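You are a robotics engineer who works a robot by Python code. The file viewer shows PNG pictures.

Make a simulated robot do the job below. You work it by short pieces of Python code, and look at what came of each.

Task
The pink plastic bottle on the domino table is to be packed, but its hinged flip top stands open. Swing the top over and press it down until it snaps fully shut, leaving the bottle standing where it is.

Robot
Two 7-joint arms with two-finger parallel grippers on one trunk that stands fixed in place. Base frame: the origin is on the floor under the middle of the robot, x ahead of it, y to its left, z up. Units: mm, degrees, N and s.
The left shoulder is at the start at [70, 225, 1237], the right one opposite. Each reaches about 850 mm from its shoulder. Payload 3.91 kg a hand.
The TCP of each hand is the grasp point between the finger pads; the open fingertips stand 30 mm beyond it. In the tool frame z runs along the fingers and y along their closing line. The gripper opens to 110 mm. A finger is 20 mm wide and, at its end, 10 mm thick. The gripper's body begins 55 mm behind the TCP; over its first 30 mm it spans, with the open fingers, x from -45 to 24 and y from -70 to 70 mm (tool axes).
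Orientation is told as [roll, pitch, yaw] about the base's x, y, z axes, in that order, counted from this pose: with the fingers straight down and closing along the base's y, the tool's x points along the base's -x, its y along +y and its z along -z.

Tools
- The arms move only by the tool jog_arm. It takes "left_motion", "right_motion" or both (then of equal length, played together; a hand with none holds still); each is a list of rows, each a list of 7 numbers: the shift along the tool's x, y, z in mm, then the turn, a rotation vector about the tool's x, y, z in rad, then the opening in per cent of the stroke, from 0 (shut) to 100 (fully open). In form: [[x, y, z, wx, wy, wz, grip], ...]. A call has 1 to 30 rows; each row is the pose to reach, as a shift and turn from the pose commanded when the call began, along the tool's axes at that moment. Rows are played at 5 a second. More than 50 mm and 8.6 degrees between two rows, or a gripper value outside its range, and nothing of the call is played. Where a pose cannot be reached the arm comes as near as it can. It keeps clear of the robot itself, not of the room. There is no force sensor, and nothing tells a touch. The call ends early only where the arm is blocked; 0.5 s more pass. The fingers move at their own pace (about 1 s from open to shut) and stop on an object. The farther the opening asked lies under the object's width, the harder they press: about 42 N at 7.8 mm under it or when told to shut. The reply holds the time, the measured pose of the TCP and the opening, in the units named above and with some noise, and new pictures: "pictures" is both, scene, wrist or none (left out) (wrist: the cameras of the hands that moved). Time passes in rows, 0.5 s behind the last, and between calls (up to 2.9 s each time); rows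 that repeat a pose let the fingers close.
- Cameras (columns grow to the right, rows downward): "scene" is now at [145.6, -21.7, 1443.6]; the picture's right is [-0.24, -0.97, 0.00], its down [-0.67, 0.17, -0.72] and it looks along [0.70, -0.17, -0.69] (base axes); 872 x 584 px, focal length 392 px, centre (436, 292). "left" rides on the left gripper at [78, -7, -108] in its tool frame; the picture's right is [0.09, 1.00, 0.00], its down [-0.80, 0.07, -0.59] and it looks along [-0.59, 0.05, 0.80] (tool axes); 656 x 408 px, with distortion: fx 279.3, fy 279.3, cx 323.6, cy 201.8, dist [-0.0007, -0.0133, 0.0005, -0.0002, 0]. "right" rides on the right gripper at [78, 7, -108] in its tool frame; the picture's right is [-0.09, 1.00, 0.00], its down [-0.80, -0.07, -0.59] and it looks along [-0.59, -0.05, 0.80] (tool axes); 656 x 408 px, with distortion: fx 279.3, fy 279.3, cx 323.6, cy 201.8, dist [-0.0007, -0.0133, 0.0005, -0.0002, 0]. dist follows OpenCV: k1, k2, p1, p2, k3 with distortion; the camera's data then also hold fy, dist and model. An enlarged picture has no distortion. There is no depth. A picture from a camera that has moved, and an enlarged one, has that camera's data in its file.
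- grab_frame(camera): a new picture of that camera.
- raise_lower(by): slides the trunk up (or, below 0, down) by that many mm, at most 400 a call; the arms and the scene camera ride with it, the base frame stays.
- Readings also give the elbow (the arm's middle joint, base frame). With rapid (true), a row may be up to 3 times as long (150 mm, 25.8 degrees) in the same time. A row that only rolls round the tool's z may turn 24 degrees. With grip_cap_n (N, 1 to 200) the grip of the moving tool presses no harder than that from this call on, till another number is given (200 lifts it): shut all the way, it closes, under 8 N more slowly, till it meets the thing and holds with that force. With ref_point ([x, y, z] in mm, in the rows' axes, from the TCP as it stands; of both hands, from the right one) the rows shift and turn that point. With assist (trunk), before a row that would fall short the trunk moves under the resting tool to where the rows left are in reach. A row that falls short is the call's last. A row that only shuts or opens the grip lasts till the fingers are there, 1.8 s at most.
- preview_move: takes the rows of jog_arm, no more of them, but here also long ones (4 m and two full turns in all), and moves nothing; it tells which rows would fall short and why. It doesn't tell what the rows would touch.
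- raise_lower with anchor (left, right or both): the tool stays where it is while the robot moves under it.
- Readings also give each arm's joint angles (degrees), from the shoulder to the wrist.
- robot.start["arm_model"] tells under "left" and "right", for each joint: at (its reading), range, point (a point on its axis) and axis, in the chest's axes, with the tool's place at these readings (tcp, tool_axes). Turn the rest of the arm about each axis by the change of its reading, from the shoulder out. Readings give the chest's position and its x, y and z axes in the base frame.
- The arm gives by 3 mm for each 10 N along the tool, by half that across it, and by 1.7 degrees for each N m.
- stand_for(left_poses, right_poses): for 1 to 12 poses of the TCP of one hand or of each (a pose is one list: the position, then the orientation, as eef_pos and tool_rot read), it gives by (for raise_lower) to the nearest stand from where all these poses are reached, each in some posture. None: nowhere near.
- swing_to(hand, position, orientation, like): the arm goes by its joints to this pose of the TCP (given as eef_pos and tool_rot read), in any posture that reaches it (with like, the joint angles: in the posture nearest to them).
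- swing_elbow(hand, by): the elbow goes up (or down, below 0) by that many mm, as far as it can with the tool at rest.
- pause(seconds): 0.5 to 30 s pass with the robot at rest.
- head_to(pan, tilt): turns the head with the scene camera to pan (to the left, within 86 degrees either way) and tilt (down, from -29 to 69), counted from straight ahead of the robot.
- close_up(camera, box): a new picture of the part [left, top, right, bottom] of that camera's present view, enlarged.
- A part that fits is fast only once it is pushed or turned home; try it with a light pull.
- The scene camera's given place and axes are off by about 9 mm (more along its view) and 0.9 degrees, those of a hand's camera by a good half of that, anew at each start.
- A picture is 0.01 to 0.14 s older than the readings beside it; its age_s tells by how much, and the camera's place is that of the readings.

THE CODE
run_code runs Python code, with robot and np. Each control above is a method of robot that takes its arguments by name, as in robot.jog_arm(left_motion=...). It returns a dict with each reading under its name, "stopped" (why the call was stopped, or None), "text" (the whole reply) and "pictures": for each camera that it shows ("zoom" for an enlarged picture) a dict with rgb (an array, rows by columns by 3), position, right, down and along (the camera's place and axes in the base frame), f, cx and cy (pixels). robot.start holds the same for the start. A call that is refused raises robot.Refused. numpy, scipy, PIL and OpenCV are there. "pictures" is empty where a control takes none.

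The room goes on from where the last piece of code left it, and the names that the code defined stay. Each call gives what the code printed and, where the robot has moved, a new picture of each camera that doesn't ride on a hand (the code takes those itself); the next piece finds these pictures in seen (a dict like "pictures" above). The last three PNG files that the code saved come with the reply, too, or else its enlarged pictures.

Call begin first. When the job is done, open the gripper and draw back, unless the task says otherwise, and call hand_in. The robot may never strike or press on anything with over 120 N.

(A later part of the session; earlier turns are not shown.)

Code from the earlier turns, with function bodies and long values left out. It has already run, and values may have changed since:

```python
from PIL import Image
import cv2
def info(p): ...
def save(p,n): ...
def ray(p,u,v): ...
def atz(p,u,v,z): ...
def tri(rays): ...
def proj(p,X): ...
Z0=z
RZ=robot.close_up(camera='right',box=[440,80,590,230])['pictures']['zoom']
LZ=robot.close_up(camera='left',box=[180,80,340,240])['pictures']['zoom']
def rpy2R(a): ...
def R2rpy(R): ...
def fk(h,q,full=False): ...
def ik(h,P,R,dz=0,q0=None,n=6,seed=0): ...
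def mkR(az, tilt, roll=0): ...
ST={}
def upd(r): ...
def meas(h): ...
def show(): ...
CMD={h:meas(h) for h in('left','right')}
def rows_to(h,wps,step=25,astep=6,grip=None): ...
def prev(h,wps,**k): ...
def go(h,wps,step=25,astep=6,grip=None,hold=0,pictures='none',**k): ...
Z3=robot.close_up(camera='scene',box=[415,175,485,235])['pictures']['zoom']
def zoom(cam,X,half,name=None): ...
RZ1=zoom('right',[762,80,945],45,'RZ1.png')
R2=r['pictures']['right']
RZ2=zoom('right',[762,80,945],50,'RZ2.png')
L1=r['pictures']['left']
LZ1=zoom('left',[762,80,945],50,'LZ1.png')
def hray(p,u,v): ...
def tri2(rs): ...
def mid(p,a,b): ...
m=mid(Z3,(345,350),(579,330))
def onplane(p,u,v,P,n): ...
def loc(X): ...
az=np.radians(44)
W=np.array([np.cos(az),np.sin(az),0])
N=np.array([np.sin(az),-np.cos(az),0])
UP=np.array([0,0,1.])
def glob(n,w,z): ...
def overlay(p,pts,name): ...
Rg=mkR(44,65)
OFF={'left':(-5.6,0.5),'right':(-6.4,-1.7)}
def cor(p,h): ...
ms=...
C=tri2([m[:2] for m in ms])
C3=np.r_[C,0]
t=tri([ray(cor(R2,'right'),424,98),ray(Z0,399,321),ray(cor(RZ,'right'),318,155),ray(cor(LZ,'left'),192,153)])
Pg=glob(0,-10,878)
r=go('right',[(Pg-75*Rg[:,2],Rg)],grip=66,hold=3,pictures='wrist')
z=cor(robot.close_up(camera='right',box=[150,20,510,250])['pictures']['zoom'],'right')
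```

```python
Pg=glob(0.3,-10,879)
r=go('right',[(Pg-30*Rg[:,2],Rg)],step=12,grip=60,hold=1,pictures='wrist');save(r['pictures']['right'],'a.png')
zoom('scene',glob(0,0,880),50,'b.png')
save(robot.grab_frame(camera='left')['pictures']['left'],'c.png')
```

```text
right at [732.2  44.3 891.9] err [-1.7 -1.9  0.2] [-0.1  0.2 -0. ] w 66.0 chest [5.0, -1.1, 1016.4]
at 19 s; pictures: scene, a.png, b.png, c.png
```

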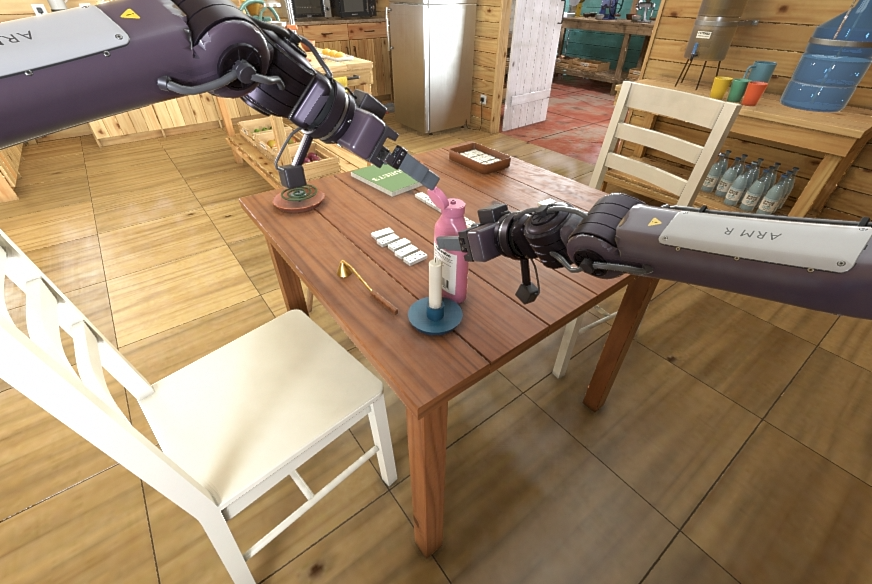

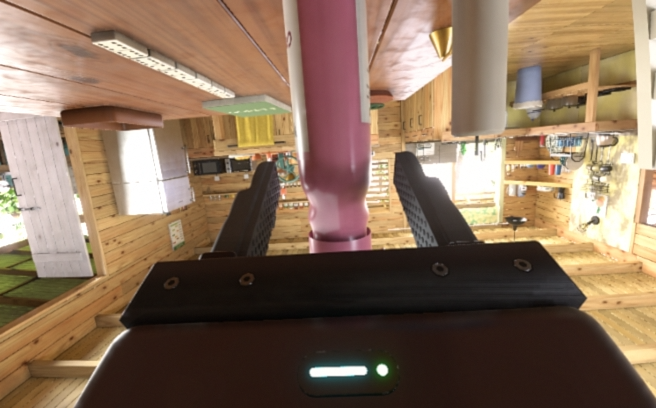

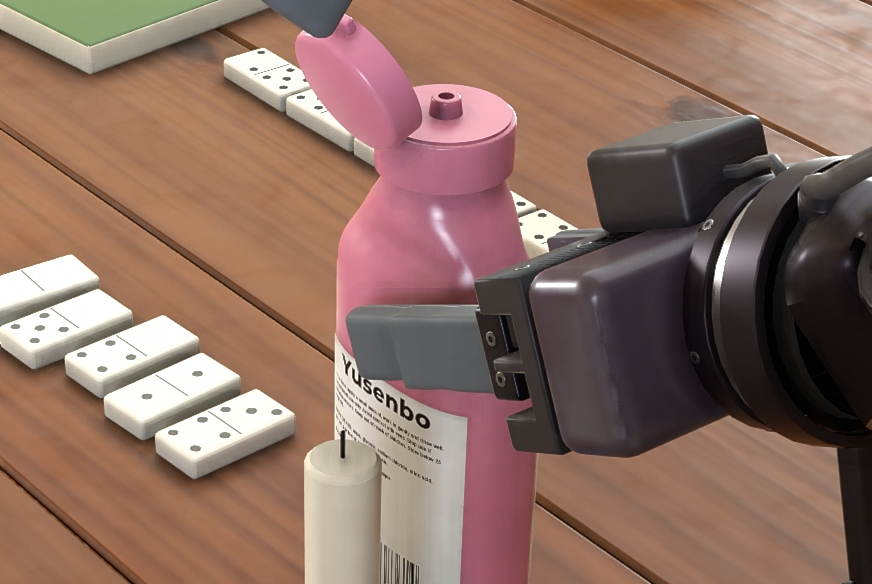

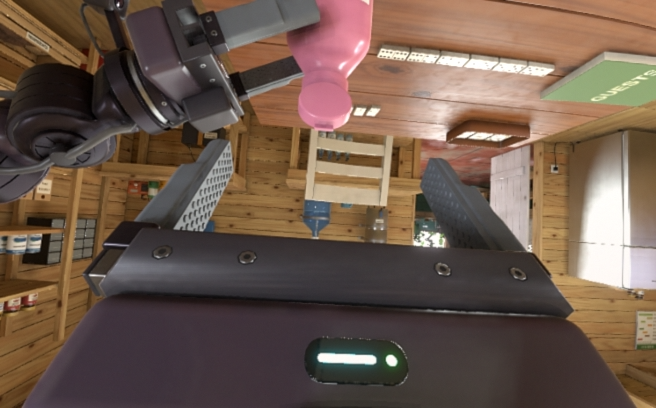

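```python
Pg=glob(0.3,-10,879)
r=go('right',[(Pg,Rg)],step=10,grip=56,hold=2,pictures='wrist');save(r['pictures']['right'],'a.png');print(loc(meas('right')[0]))
zoom('scene',glob(0,0,880),50,'b.png')
```

```text
right at [753.8  66.  878.6] err [ 0.4  0.9 -0.4] [-0.2  0.2 -0. ] w 62.2 chest [5.1, -0.8, 1016.4]
[-1.000e-01 -9.100e+00  8.786e+02]
at 20 s; pictures: scene, a.png, b.png
```

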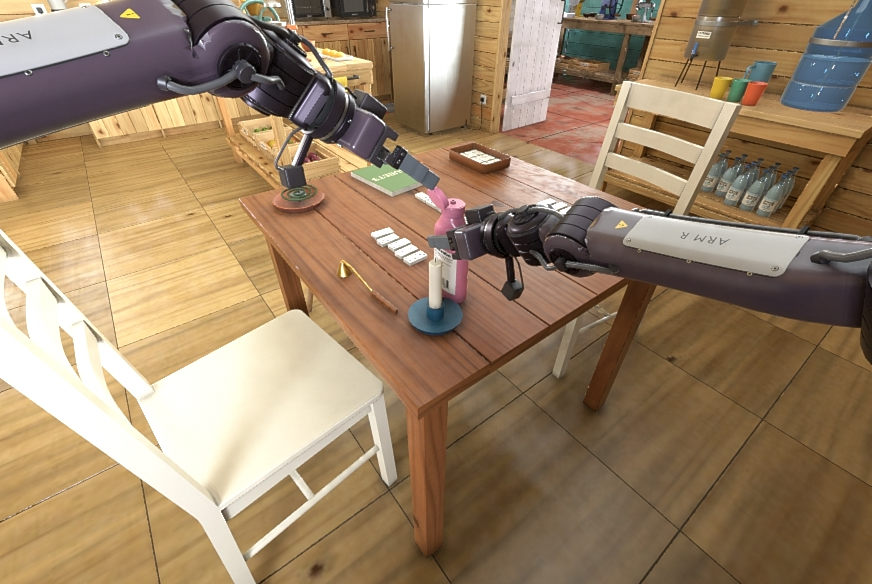

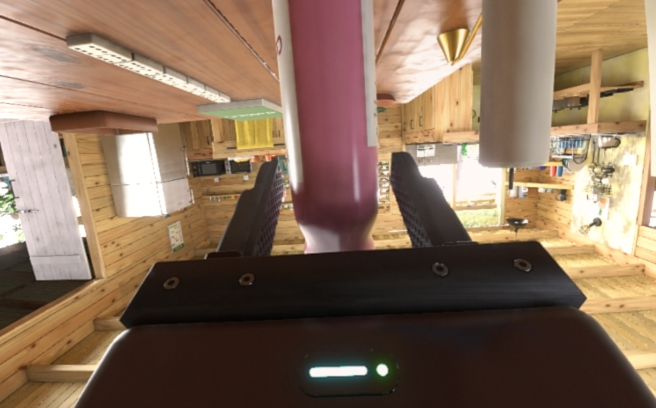

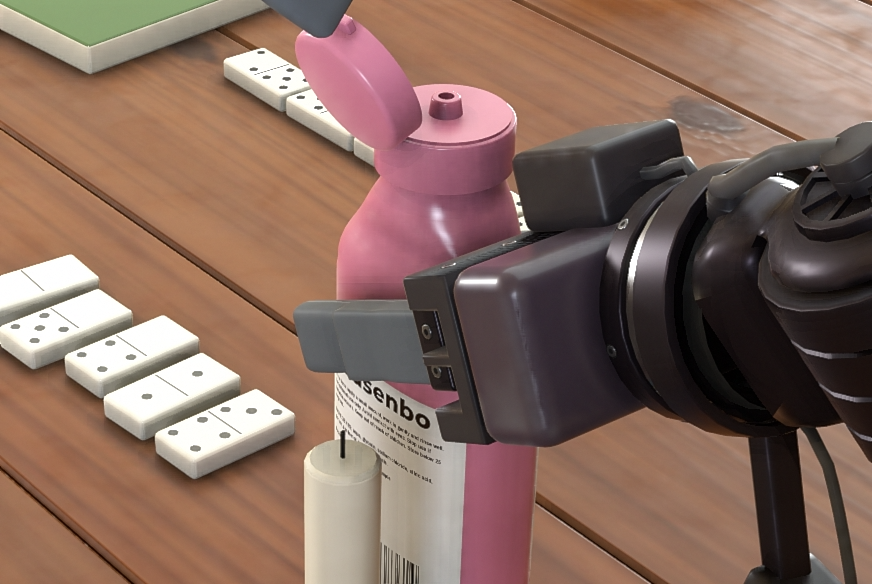

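```python
Pg=glob(1.2,-10,879)
r=go('right',[(Pg,Rg)],grip=56,hold=0)
r=go('right',[(Pg,Rg)],grip=0,hold=6,pictures='wrist',grip_cap_n=12);save(r['pictures']['right'],'a.png');print(loc(meas('right')[0]))
zoom('scene',glob(0,0,880),50,'b.png');show()
```

```text
right at [753.5  63.8 879.2] err [-0.6 -0.6  0.2] [-0.2  0.2 -0. ] w 62.2 chest [5.1, -0.9, 1016.4]
right at [753.5  63.8 879. ] err [-0.6 -0.6  0. ] [-0.   0.1 -0. ] w 43.2 chest [4.9, -0.9, 1016.4]
[  1.3 -10.8 879. ]
left [689.5, 148.9, 1028.0] [0.0, -49.7, -44.8] 110.1 q [127.5, 39.5, -117.2, 77.5, -38.3, 28.2, 103.3] elbow [269.9, 399.3, 1155.8]
right [753.5, 63.8, 879.0] [0.1, -64.9, 43.9] 43.2 q [103.4, 12.7, -121.6, 63.7, -5.3, 3.5, 115.0] elbow [359.8, -271.5, 1075.6]
chest [4.9, -0.9, 1016.4] t 23.8 stopped None
at 24 s; pictures: scene, a.png, b.png
```

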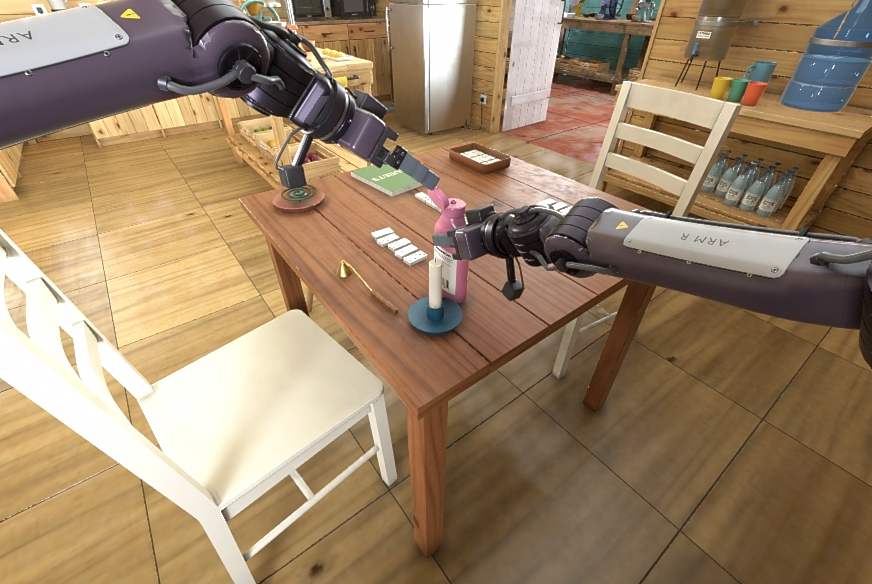

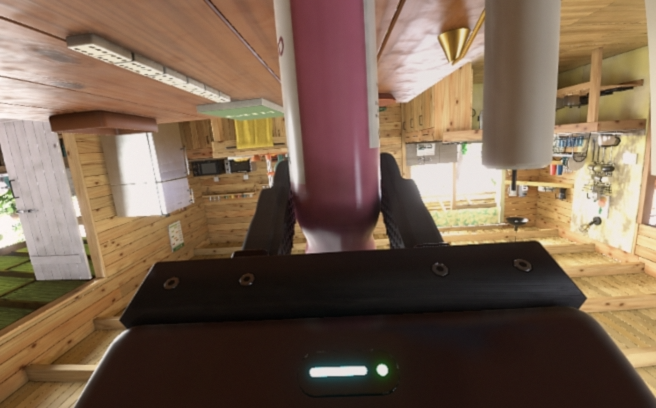

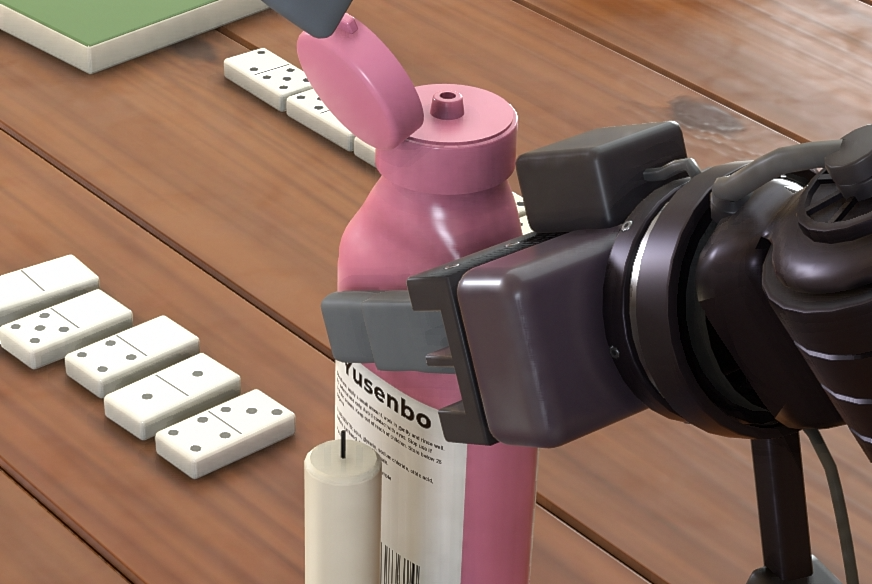

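```python
Rp=mkR(-46,42)
HN,HZ,TH=-19.0,938.0,10.5
def lidpt(th,s,gap=0):
    a=np.radians(th);return glob(HN+s*np.cos(a)-(TH+gap)*np.sin(a),0,HZ+s*np.sin(a)+(TH+gap)*np.cos(a))
def tcp_for(X,x): return X-Rp@np.array([x,0,30.])
r=go('left',[(CMD['left'][0],None)],grip=0,hold=1)
P=tcp_for(lidpt(114,28,11),-9);print(loc(P));prev('left',[(P,Rp)])
r=go('left',[(P,Rp)],step=12,astep=3,hold=2,pictures='wrist');save(r['pictures']['left'],'a.png');print(loc(meas('left')[0]))
zoom('scene',glob(-15,0,950),36,'b.png');show()
```

```text
left at [ 689.4  148.6 1028.3] err [-0.6 -1.4 -1.7] [-0. -0. -0.] w 0.0 chest [5.0, -0.9, 1016.4]
[-76.8  -0.  971.1]
3 every row is in reach
left at [706.  128.2 970.9] err [-1.1  0.7 -0.2] [ 0.1 -0.4 -0.1] w 0.0 chest [5.1, 0.9, 1016.0]
[-7.810e+01 -3.000e-01  9.709e+02]
left [706.0, 128.2, 970.9] [0.5, -42.2, -46.4] 0.0 q [122.9, 30.9, -120.5, 70.7, -39.4, 29.9, 102.2] elbow [296.6, 363.7, 1156.4]
right [753.6, 63.6, 879.0] [0.2, -64.9, 43.8] 43.2 q [103.3, 12.7, -121.7, 63.7, -5.2, 3.4, 114.9] elbow [359.8, -271.5, 1075.6]
chest [5.1, 0.9, 1016.0] t 27.3 stopped None
at 27 s; pictures: scene, a.png, b.png
```

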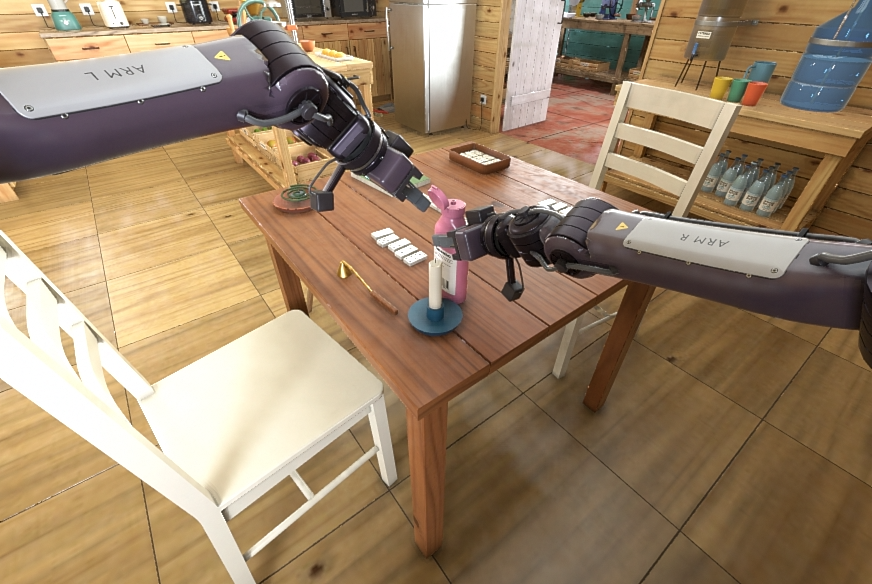

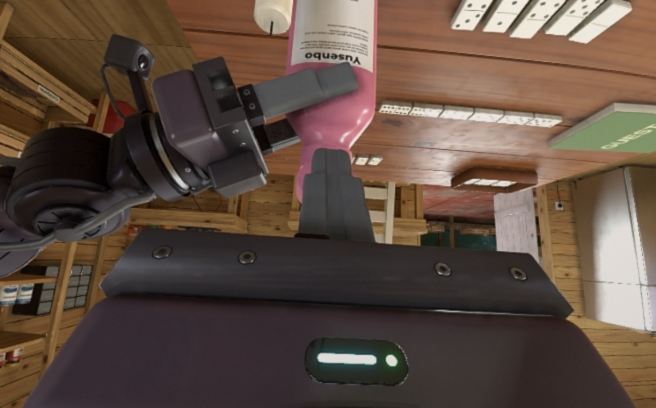

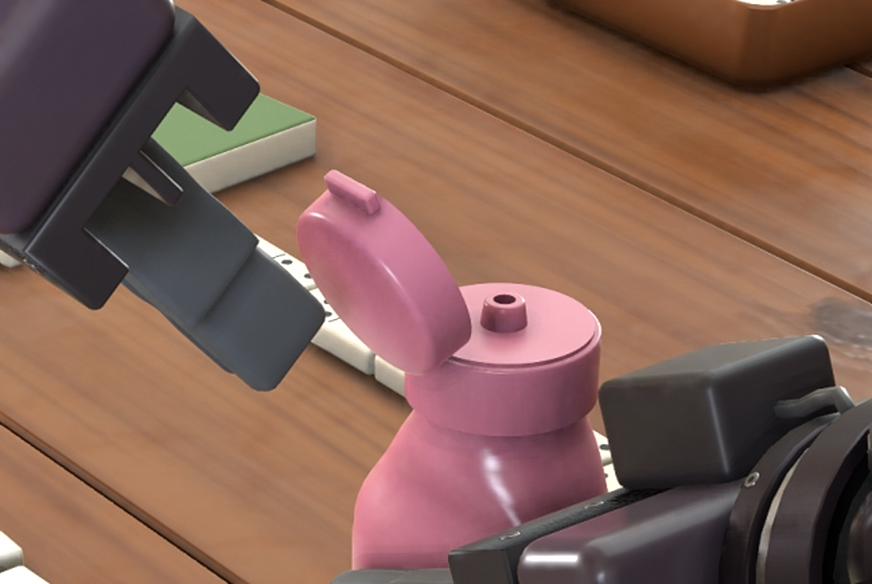

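```python
wps=[(tcp_for(lidpt(114,28,g),-9)-1*W,Rp) for g in(6,2)]+[(tcp_for(lidpt(th,28+(114-th)*0.12),-9)-1*W,Rp) for th in range(112,69,-6)]
r=go('left',wps,step=12,hold=1,pictures='wrist');save(r['pictures']['left'],'a.png');print(loc(meas('left')[0]))
zoom('scene',glob(-10,0,950),36,'b.png');show()
```

```text
left at [727.5 102.8 987.9] err [-1.5 -0.6 -1.2] [ 0.3 -0.2  0. ] w 0.0 chest [5.2, 0.7, 1016.0]
[-44.9  -2.5 987.9]
left [727.5, 102.8, 987.9] [0.5, -41.9, -46.3] 0.0 q [121.6, 23.6, -119.8, 61.3, -40.4, 33.4, 102.5] elbow [314.1, 329.2, 1156.6]
right [753.6, 63.5, 879.0] [0.4, -65.0, 43.7] 43.2 q [103.2, 12.7, -121.6, 63.7, -5.2, 3.4, 115.0] elbow [359.8, -271.5, 1075.6]
chest [5.2, 0.7, 1016.0] t 29.7 stopped None
at 30 s; pictures: scene, a.png, b.png
```

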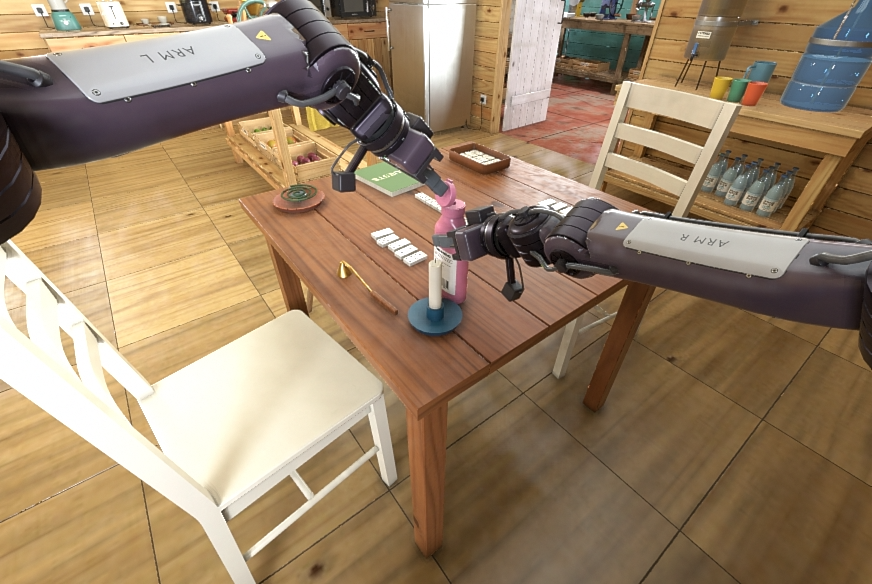

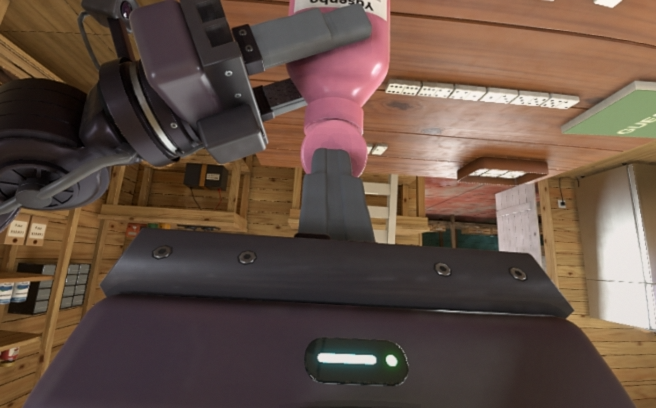

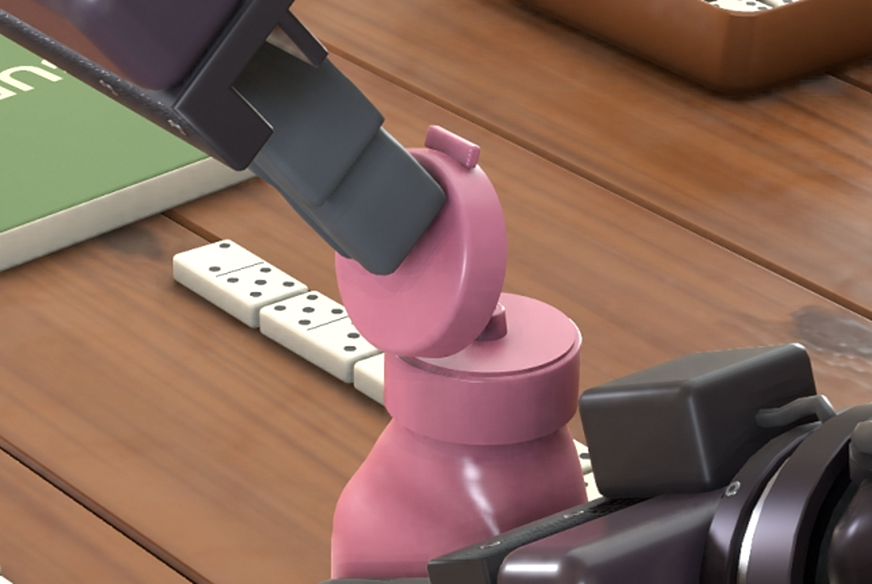

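```python
wps=[(tcp_for(lidpt(th,s),-9),Rp) for th,s in[(64,35),(58,36.5),(52,38),(47,39.5),(42,41)]]+[(tcp_for(lidpt(th,s),9),Rp) for th,s in[(36,24),(30,25),(24,26),(18,27),(12,28)]]
r=go('left',wps,step=12,hold=1,pictures='wrist');save(r['pictures']['left'],'a.png');print(loc(meas('left')[0]))
zoom('scene',glob(-5,0,950),36,'b.png');show()
```

```text
left at [755.1  76.9 981.7] err [-0.3 -0.5 -0.7] [ 0.2 -0.3 -0.1] w 0.0 chest [5.3, 0.7, 1016.0]
[-7.000e+00 -6.000e-01  9.817e+02]
left [755.1, 76.9, 981.7] [0.5, -42.1, -46.4] 0.0 q [117.6, 15.3, -120.5, 49.4, -39.5, 36.8, 102.0] elbow [335.1, 288.6, 1142.2]
right [753.7, 63.5, 879.0] [0.4, -65.0, 43.7] 43.2 q [103.3, 12.7, -121.6, 63.8, -5.2, 3.4, 115.0] elbow [360.5, -274.5, 1076.6]
chest [5.3, 0.7, 1016.0] t 32.1 stopped None
at 32 s; pictures: scene, a.png, b.png
```

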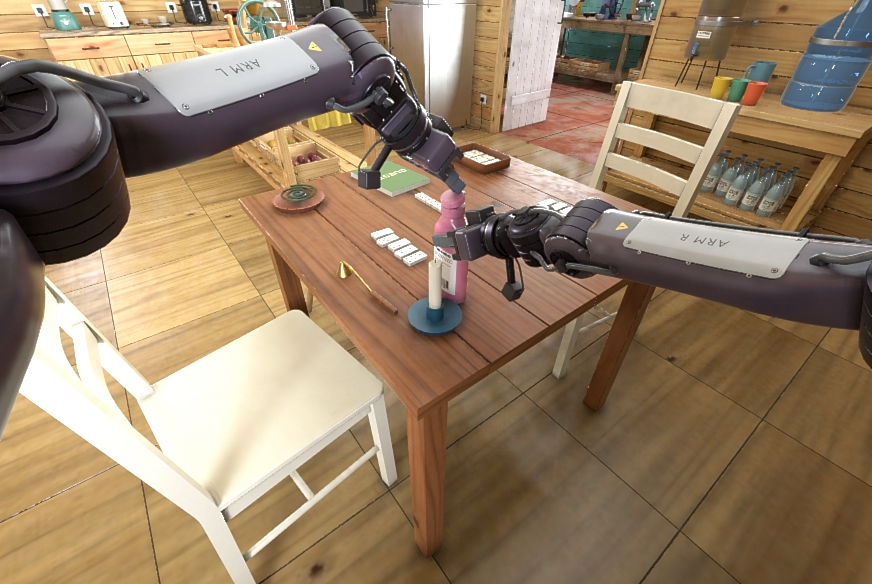

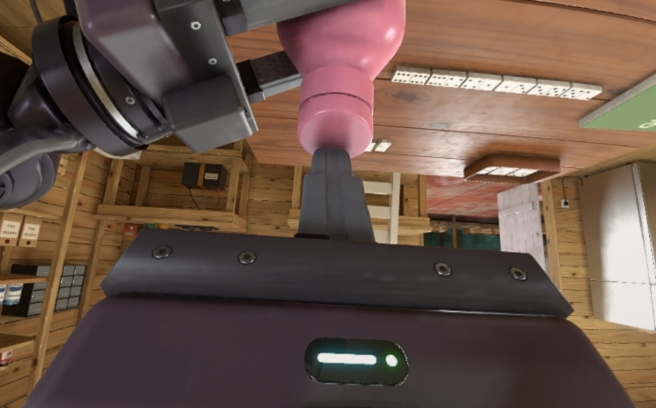

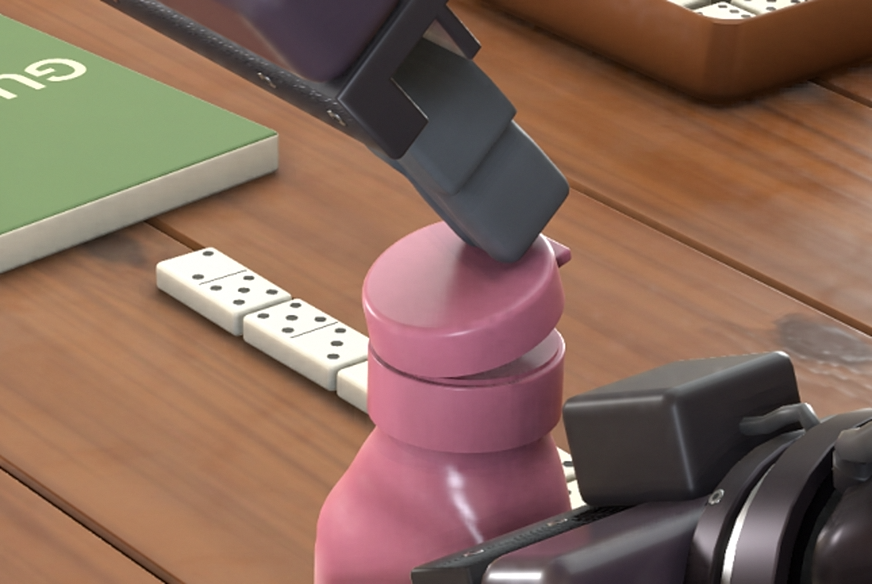

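```python
P0=tcp_for(lidpt(0,29),9);print(loc(P0))
r=go('left',[(tcp_for(lidpt(8,28.5),9),Rp),(tcp_for(lidpt(4,29),9),Rp),(P0,Rp)],hold=1);print(loc(meas('left')[0]))
zoom('scene',glob(-5,0,945),34,'a.png')
r=go('left',[(P0-2*UP,Rp)],hold=1);print(loc(meas('left')[0]))
zoom('scene',glob(-5,0,945),34,'b.png');show()
```

```text
[ -3.4   0.  976.8]
left at [757.9  75.3 975.8] err [-0.2  0.6 -1. ] [ 0.2 -0.3  0.1] w 0.0 chest [5.3, 0.6, 1016.0]
[-4.000e+00  3.000e-01  9.758e+02]
left at [759.4  75.1 975.2] err [1.3 0.4 0.4] [ 0.2 -0.3  0.1] w 0.0 chest [5.3, 0.6, 1016.0]
[ -2.8   1.3 975.2]
left [759.4, 75.1, 975.2] [0.5, -42.1, -46.2] 0.0 q [116.7, 14.8, -120.4, 48.8, -39.1, 36.4, 101.9] elbow [336.1, 284.7, 1142.7]
right [753.7, 63.5, 879.0] [0.4, -65.0, 43.7] 43.2 q [103.3, 12.7, -121.6, 63.8, -5.2, 3.4, 115.0] elbow [360.5, -274.5, 1076.6]
chest [5.3, 0.6, 1016.0] t 34.1 stopped None
at 34 s; pictures: scene, a.png, b.png
```

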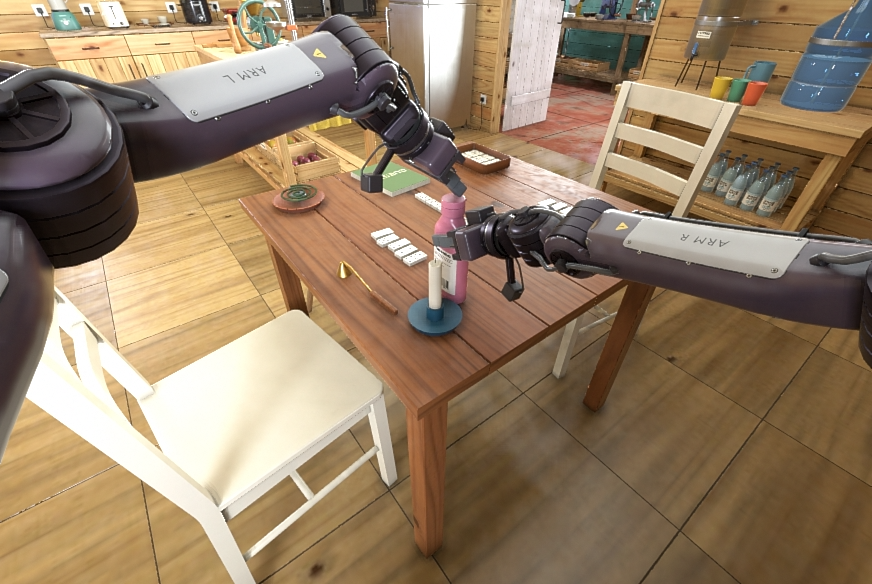

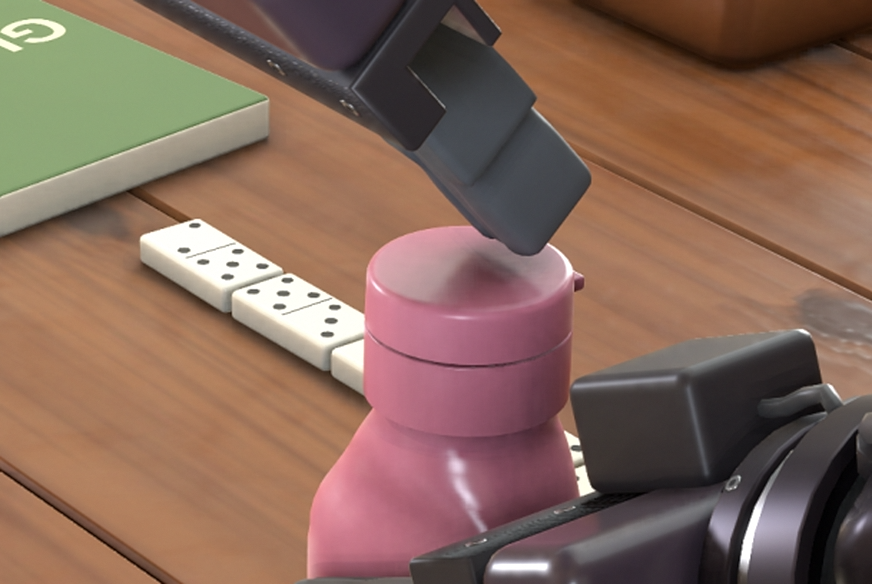

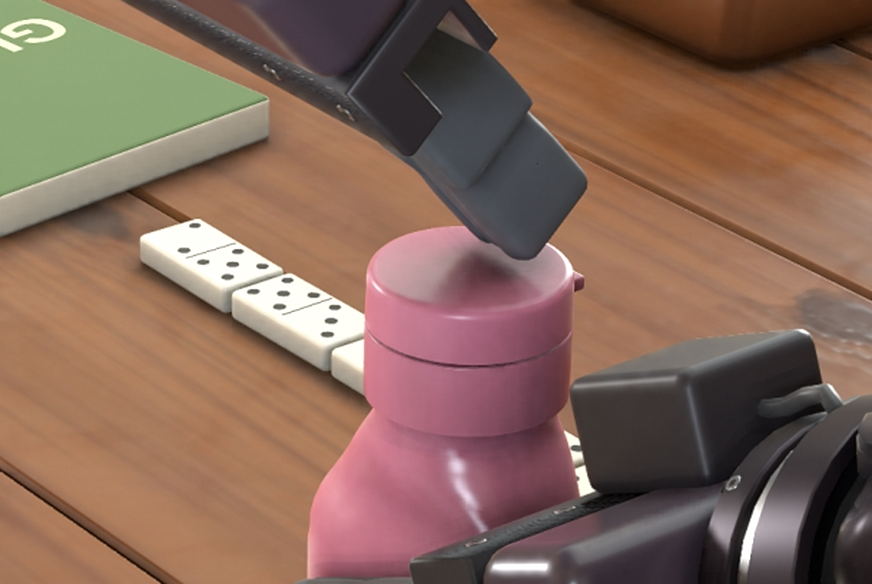

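```python
for i,d in enumerate((4,6,8,10)):
    r=go('left',[(P0-d*UP-1*N,Rp)],hold=1);m=loc(meas('left')[0]);e=m[2]-(P0[2]-d);print(d,m,round(e,1),ST['right_eef_pos'])
    if d in(6,10) or e>3.5: zoom('scene',glob(-5,0,945),34,f'p{d}.png')
    if e>3.5:break
```

```text
left at [756.7  75.8 973.9] err [-0.7  0.4  1.1] [ 0.2 -0.4  0. ] w 0.0 chest [5.1, 0.6, 1016.0]
4 [-5.100e+00 -2.000e-01  9.739e+02] 1.1 [753.4, 63.6, 879.0]
left at [756.9  75.7 973.7] err [-0.5  0.3  2.9] [ 0.1 -0.7  0.1] w 0.0 chest [4.7, 0.5, 1016.1]
6 [-4.900e+00 -1.000e-01  9.737e+02] 2.9 [753.6, 63.5, 879.0]
left at [756.9  75.7 973.6] err [-0.5  0.3  4.8] [-0.1 -0.7 -0.2] w 0.0 chest [4.4, -0.2, 1017.3]
8 [-4.900e+00 -1.000e-01  9.736e+02] 4.8 [753.6, 63.5, 879.0]
at 36 s; pictures: scene, p6.png, p8.png
```

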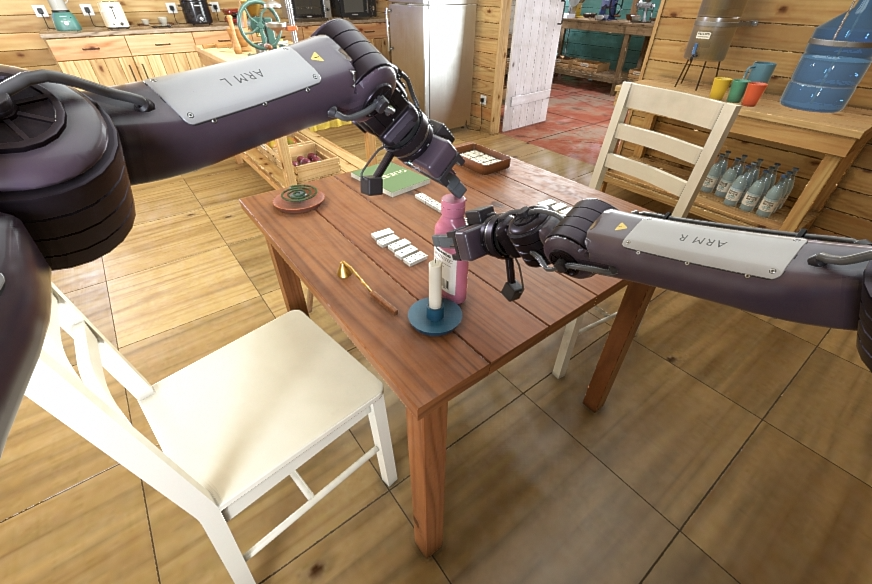

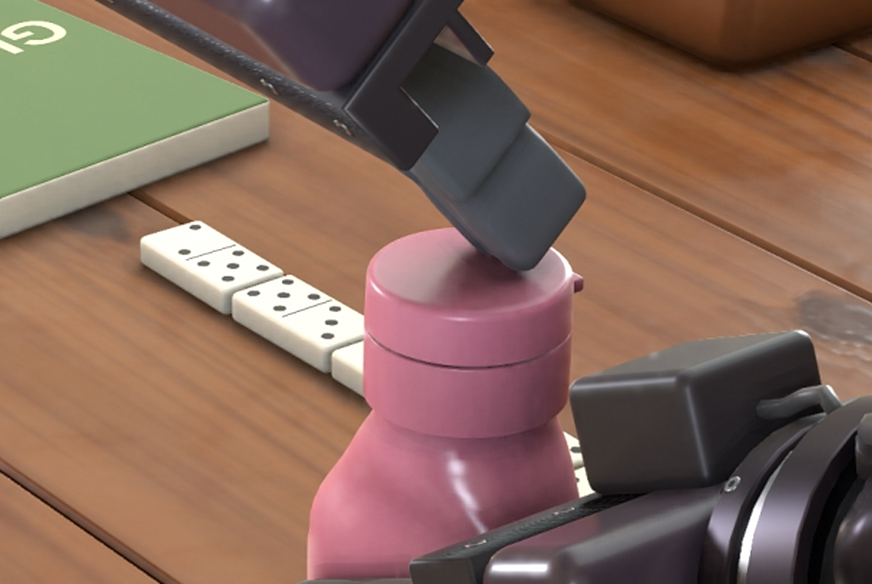

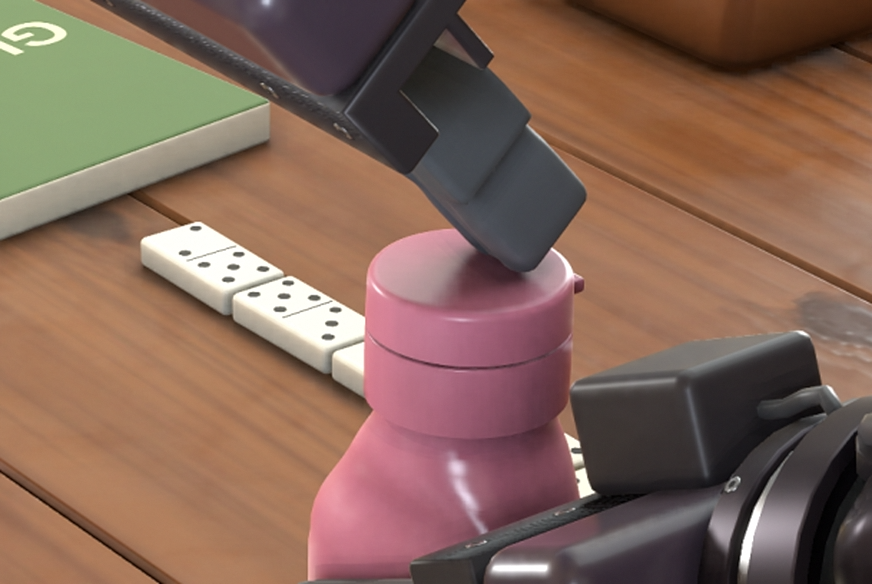

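```python
r=go('left',[(P0+8*UP,Rp),(P0+35*UP-25*N,Rp),(P0+60*UP-110*N,Rp)],step=12,hold=1)
zoom('scene',glob(0,0,945),34,'a.png')
r=go('right',[(Pg,Rg)],grip=58,hold=3)
r=go('right',[(Pg-75*Rg[:,2],Rg),(glob(0,-90,962),Rg)],step=12,hold=2,pictures='wrist');save(r['pictures']['right'],'b.png')
RZ5=zoom('right',glob(-6,0,938),40,'c.png');print(info(RZ5))
```

```text
left at [ 681.5  154.1 1036.2] err [-0.2  0.3 -0.6] [ 0.2 -0.2  0. ] w 0.0 chest [4.9, 1.0, 1016.3]
right at [753.5  63.8 878.7] err [-0.6 -0.6 -0.3] [-0.   0.2  0.1] w 64.0 chest [5.0, 1.0, 1016.3]
right at [694.8   8.4 962.3] err [-0.9 -1.3  0.3] [ 0.1  0.1 -0. ] w 64.0 chest [5.0, 0.5, 1017.3]
{'position': array([596.2, -78.1, 936.7]), 'right': array([-0.665 ,  0.7425,  0.0807]), 'down': array([-0.0926, -0.1891,  0.9776]), 'along': array([0.7411, 0.6426, 0.1945]), 'f': 1430.0, 'cx': 274.4, 'cy': 486.6, 'age_s': 0.117}
at 44 s; pictures: scene, a.png, b.png, c.png
```

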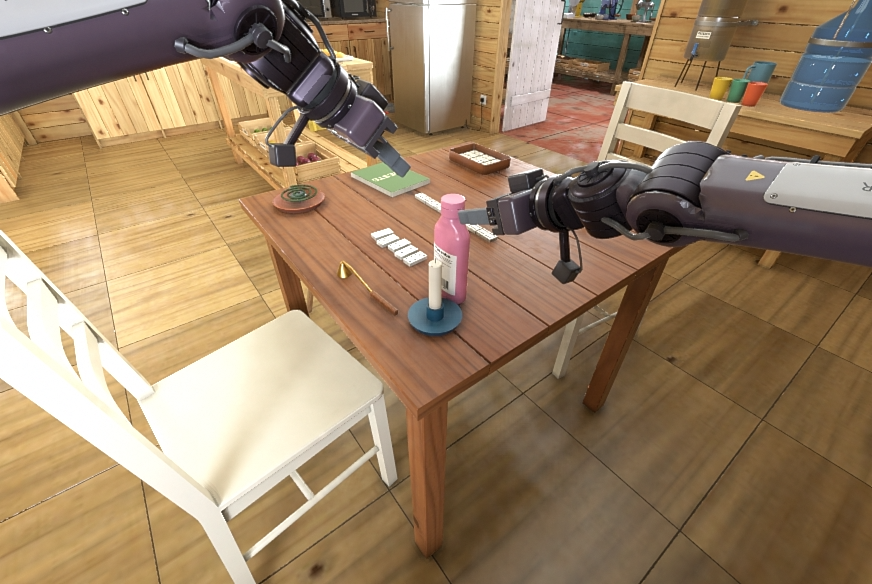

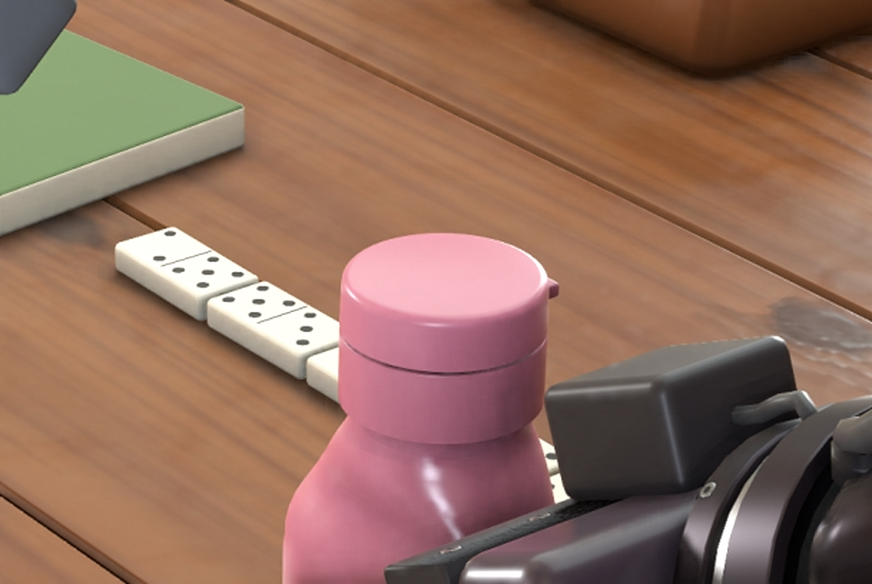

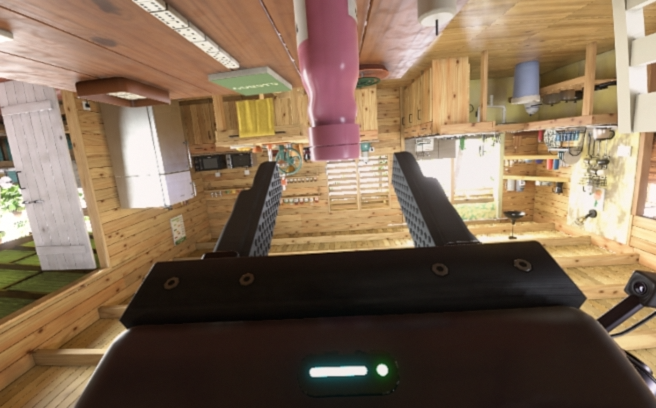

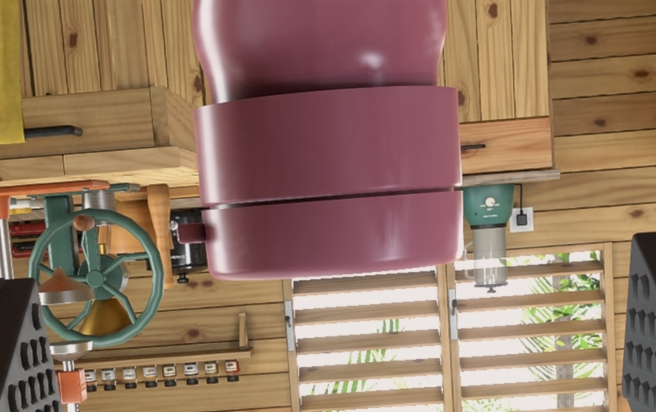

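```python
r=go('right',[(np.array([600,-130,1010.]),Rg)],grip=100,hold=1,grip_cap_n=200)
r=go('left',[(np.array([600,240,1070.]),Rp)],grip=100,hold=3)
upd(robot.pause(seconds=3))
zf=zoom('scene',glob(0,0,945),34,'a.png')
zoom('scene',glob(0,0,830),100,'b.png')
print('cap centre now',proj(Z3,glob(0,0,938)));show()
f=robot.close_up(camera='scene',box=[415,175,485,235])['pictures']['zoom']
Image.fromarray((0.5*f['rgb']+0.5*Z3['rgb']).astype('uint8')).save('c.png')
```

```text
right at [ 599.6 -129.9 1008.9] err [-0.4  0.1 -1.1] [ 0.1  0.1 -0. ] w 109.8 chest [4.5, -1.1, 1016.6]
left at [ 602.2  239.8 1069.7] err [ 2.2 -0.2 -0.3] [-0.1 -0.1 -0.1] w 109.4 chest [3.4, 0.3, 1016.5]
cap centre now [458.92911513 303.30212992]
left [602.4, 239.6, 1069.7] [0.0, -42.1, -46.2] 109.4 q [144.2, 50.8, -123.3, 85.7, -55.6, 38.1, 94.0] elbow [196.0, 445.5, 1173.9]
right [599.4, -129.7, 1009.1] [0.3, -64.8, 43.7] 109.8 q [132.9, 60.0, -122.5, 110.6, -22.4, 7.8, 109.3] elbow [201.3, -477.7, 1120.1]
chest [3.5, 0.2, 1016.5] t 51.1 stopped None
at 51 s; pictures: scene, a.png, b.png, c.png
```

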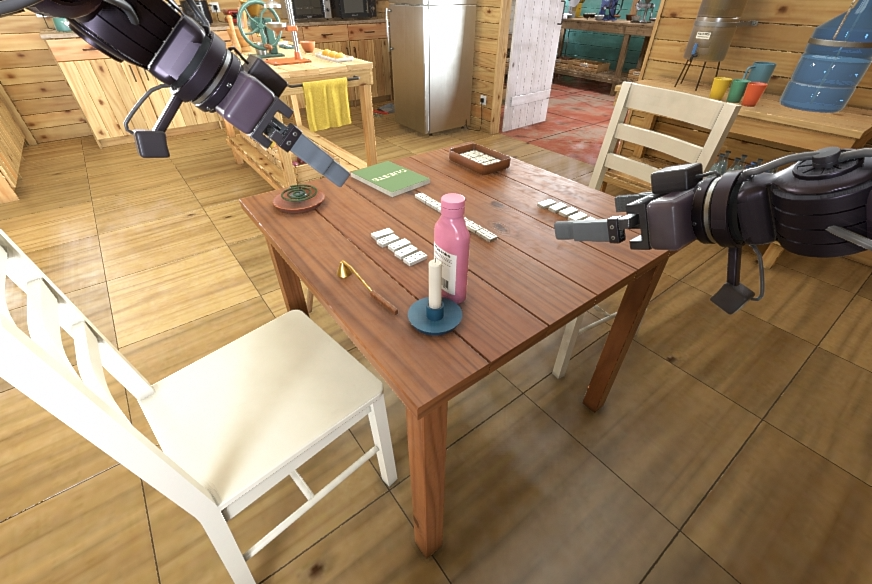

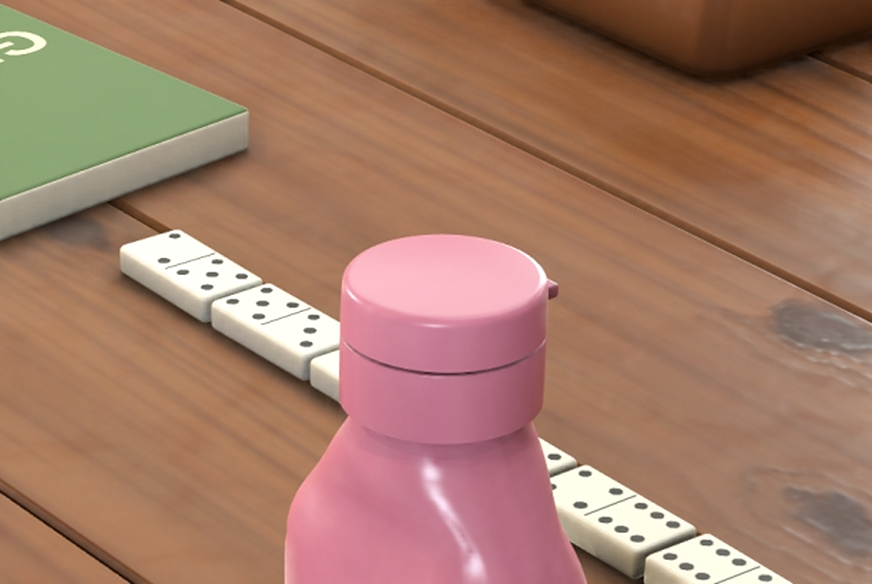

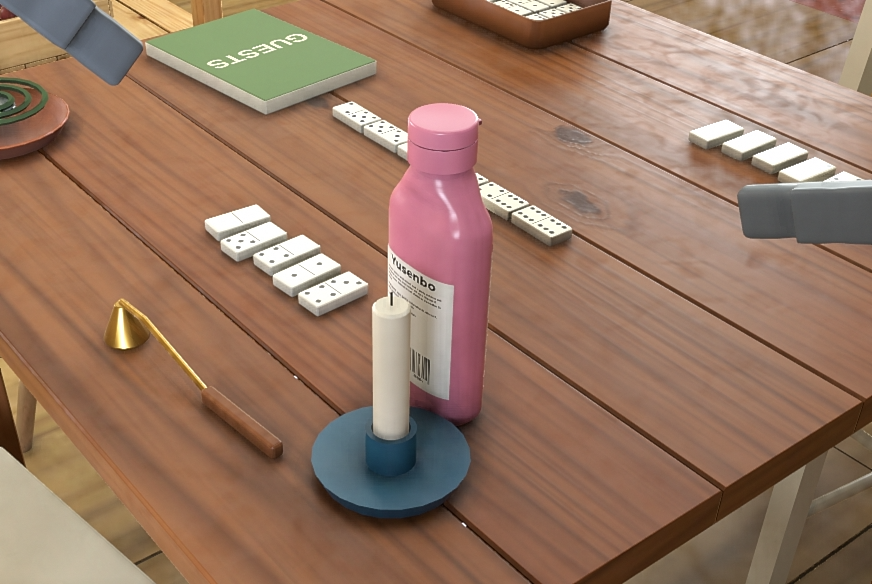

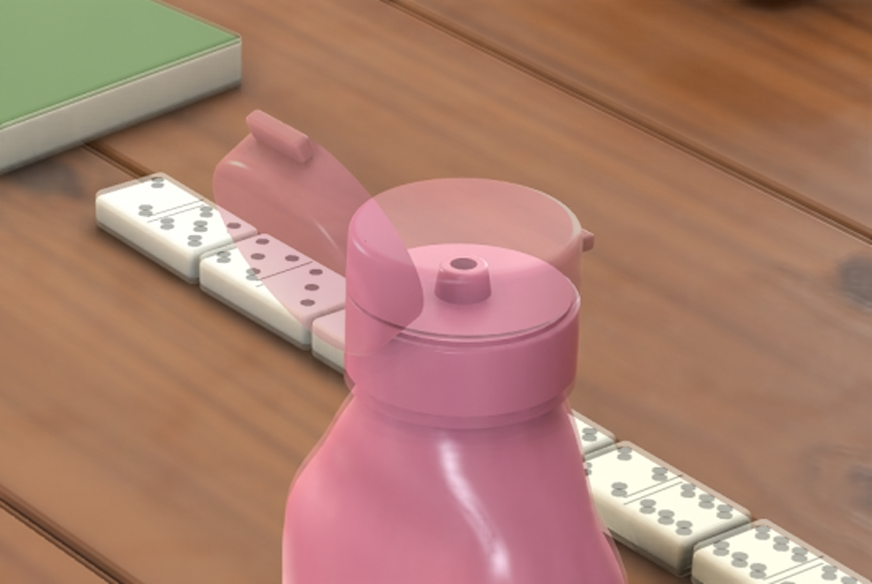

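Request:
hand_in()

```text
Handed in.
```

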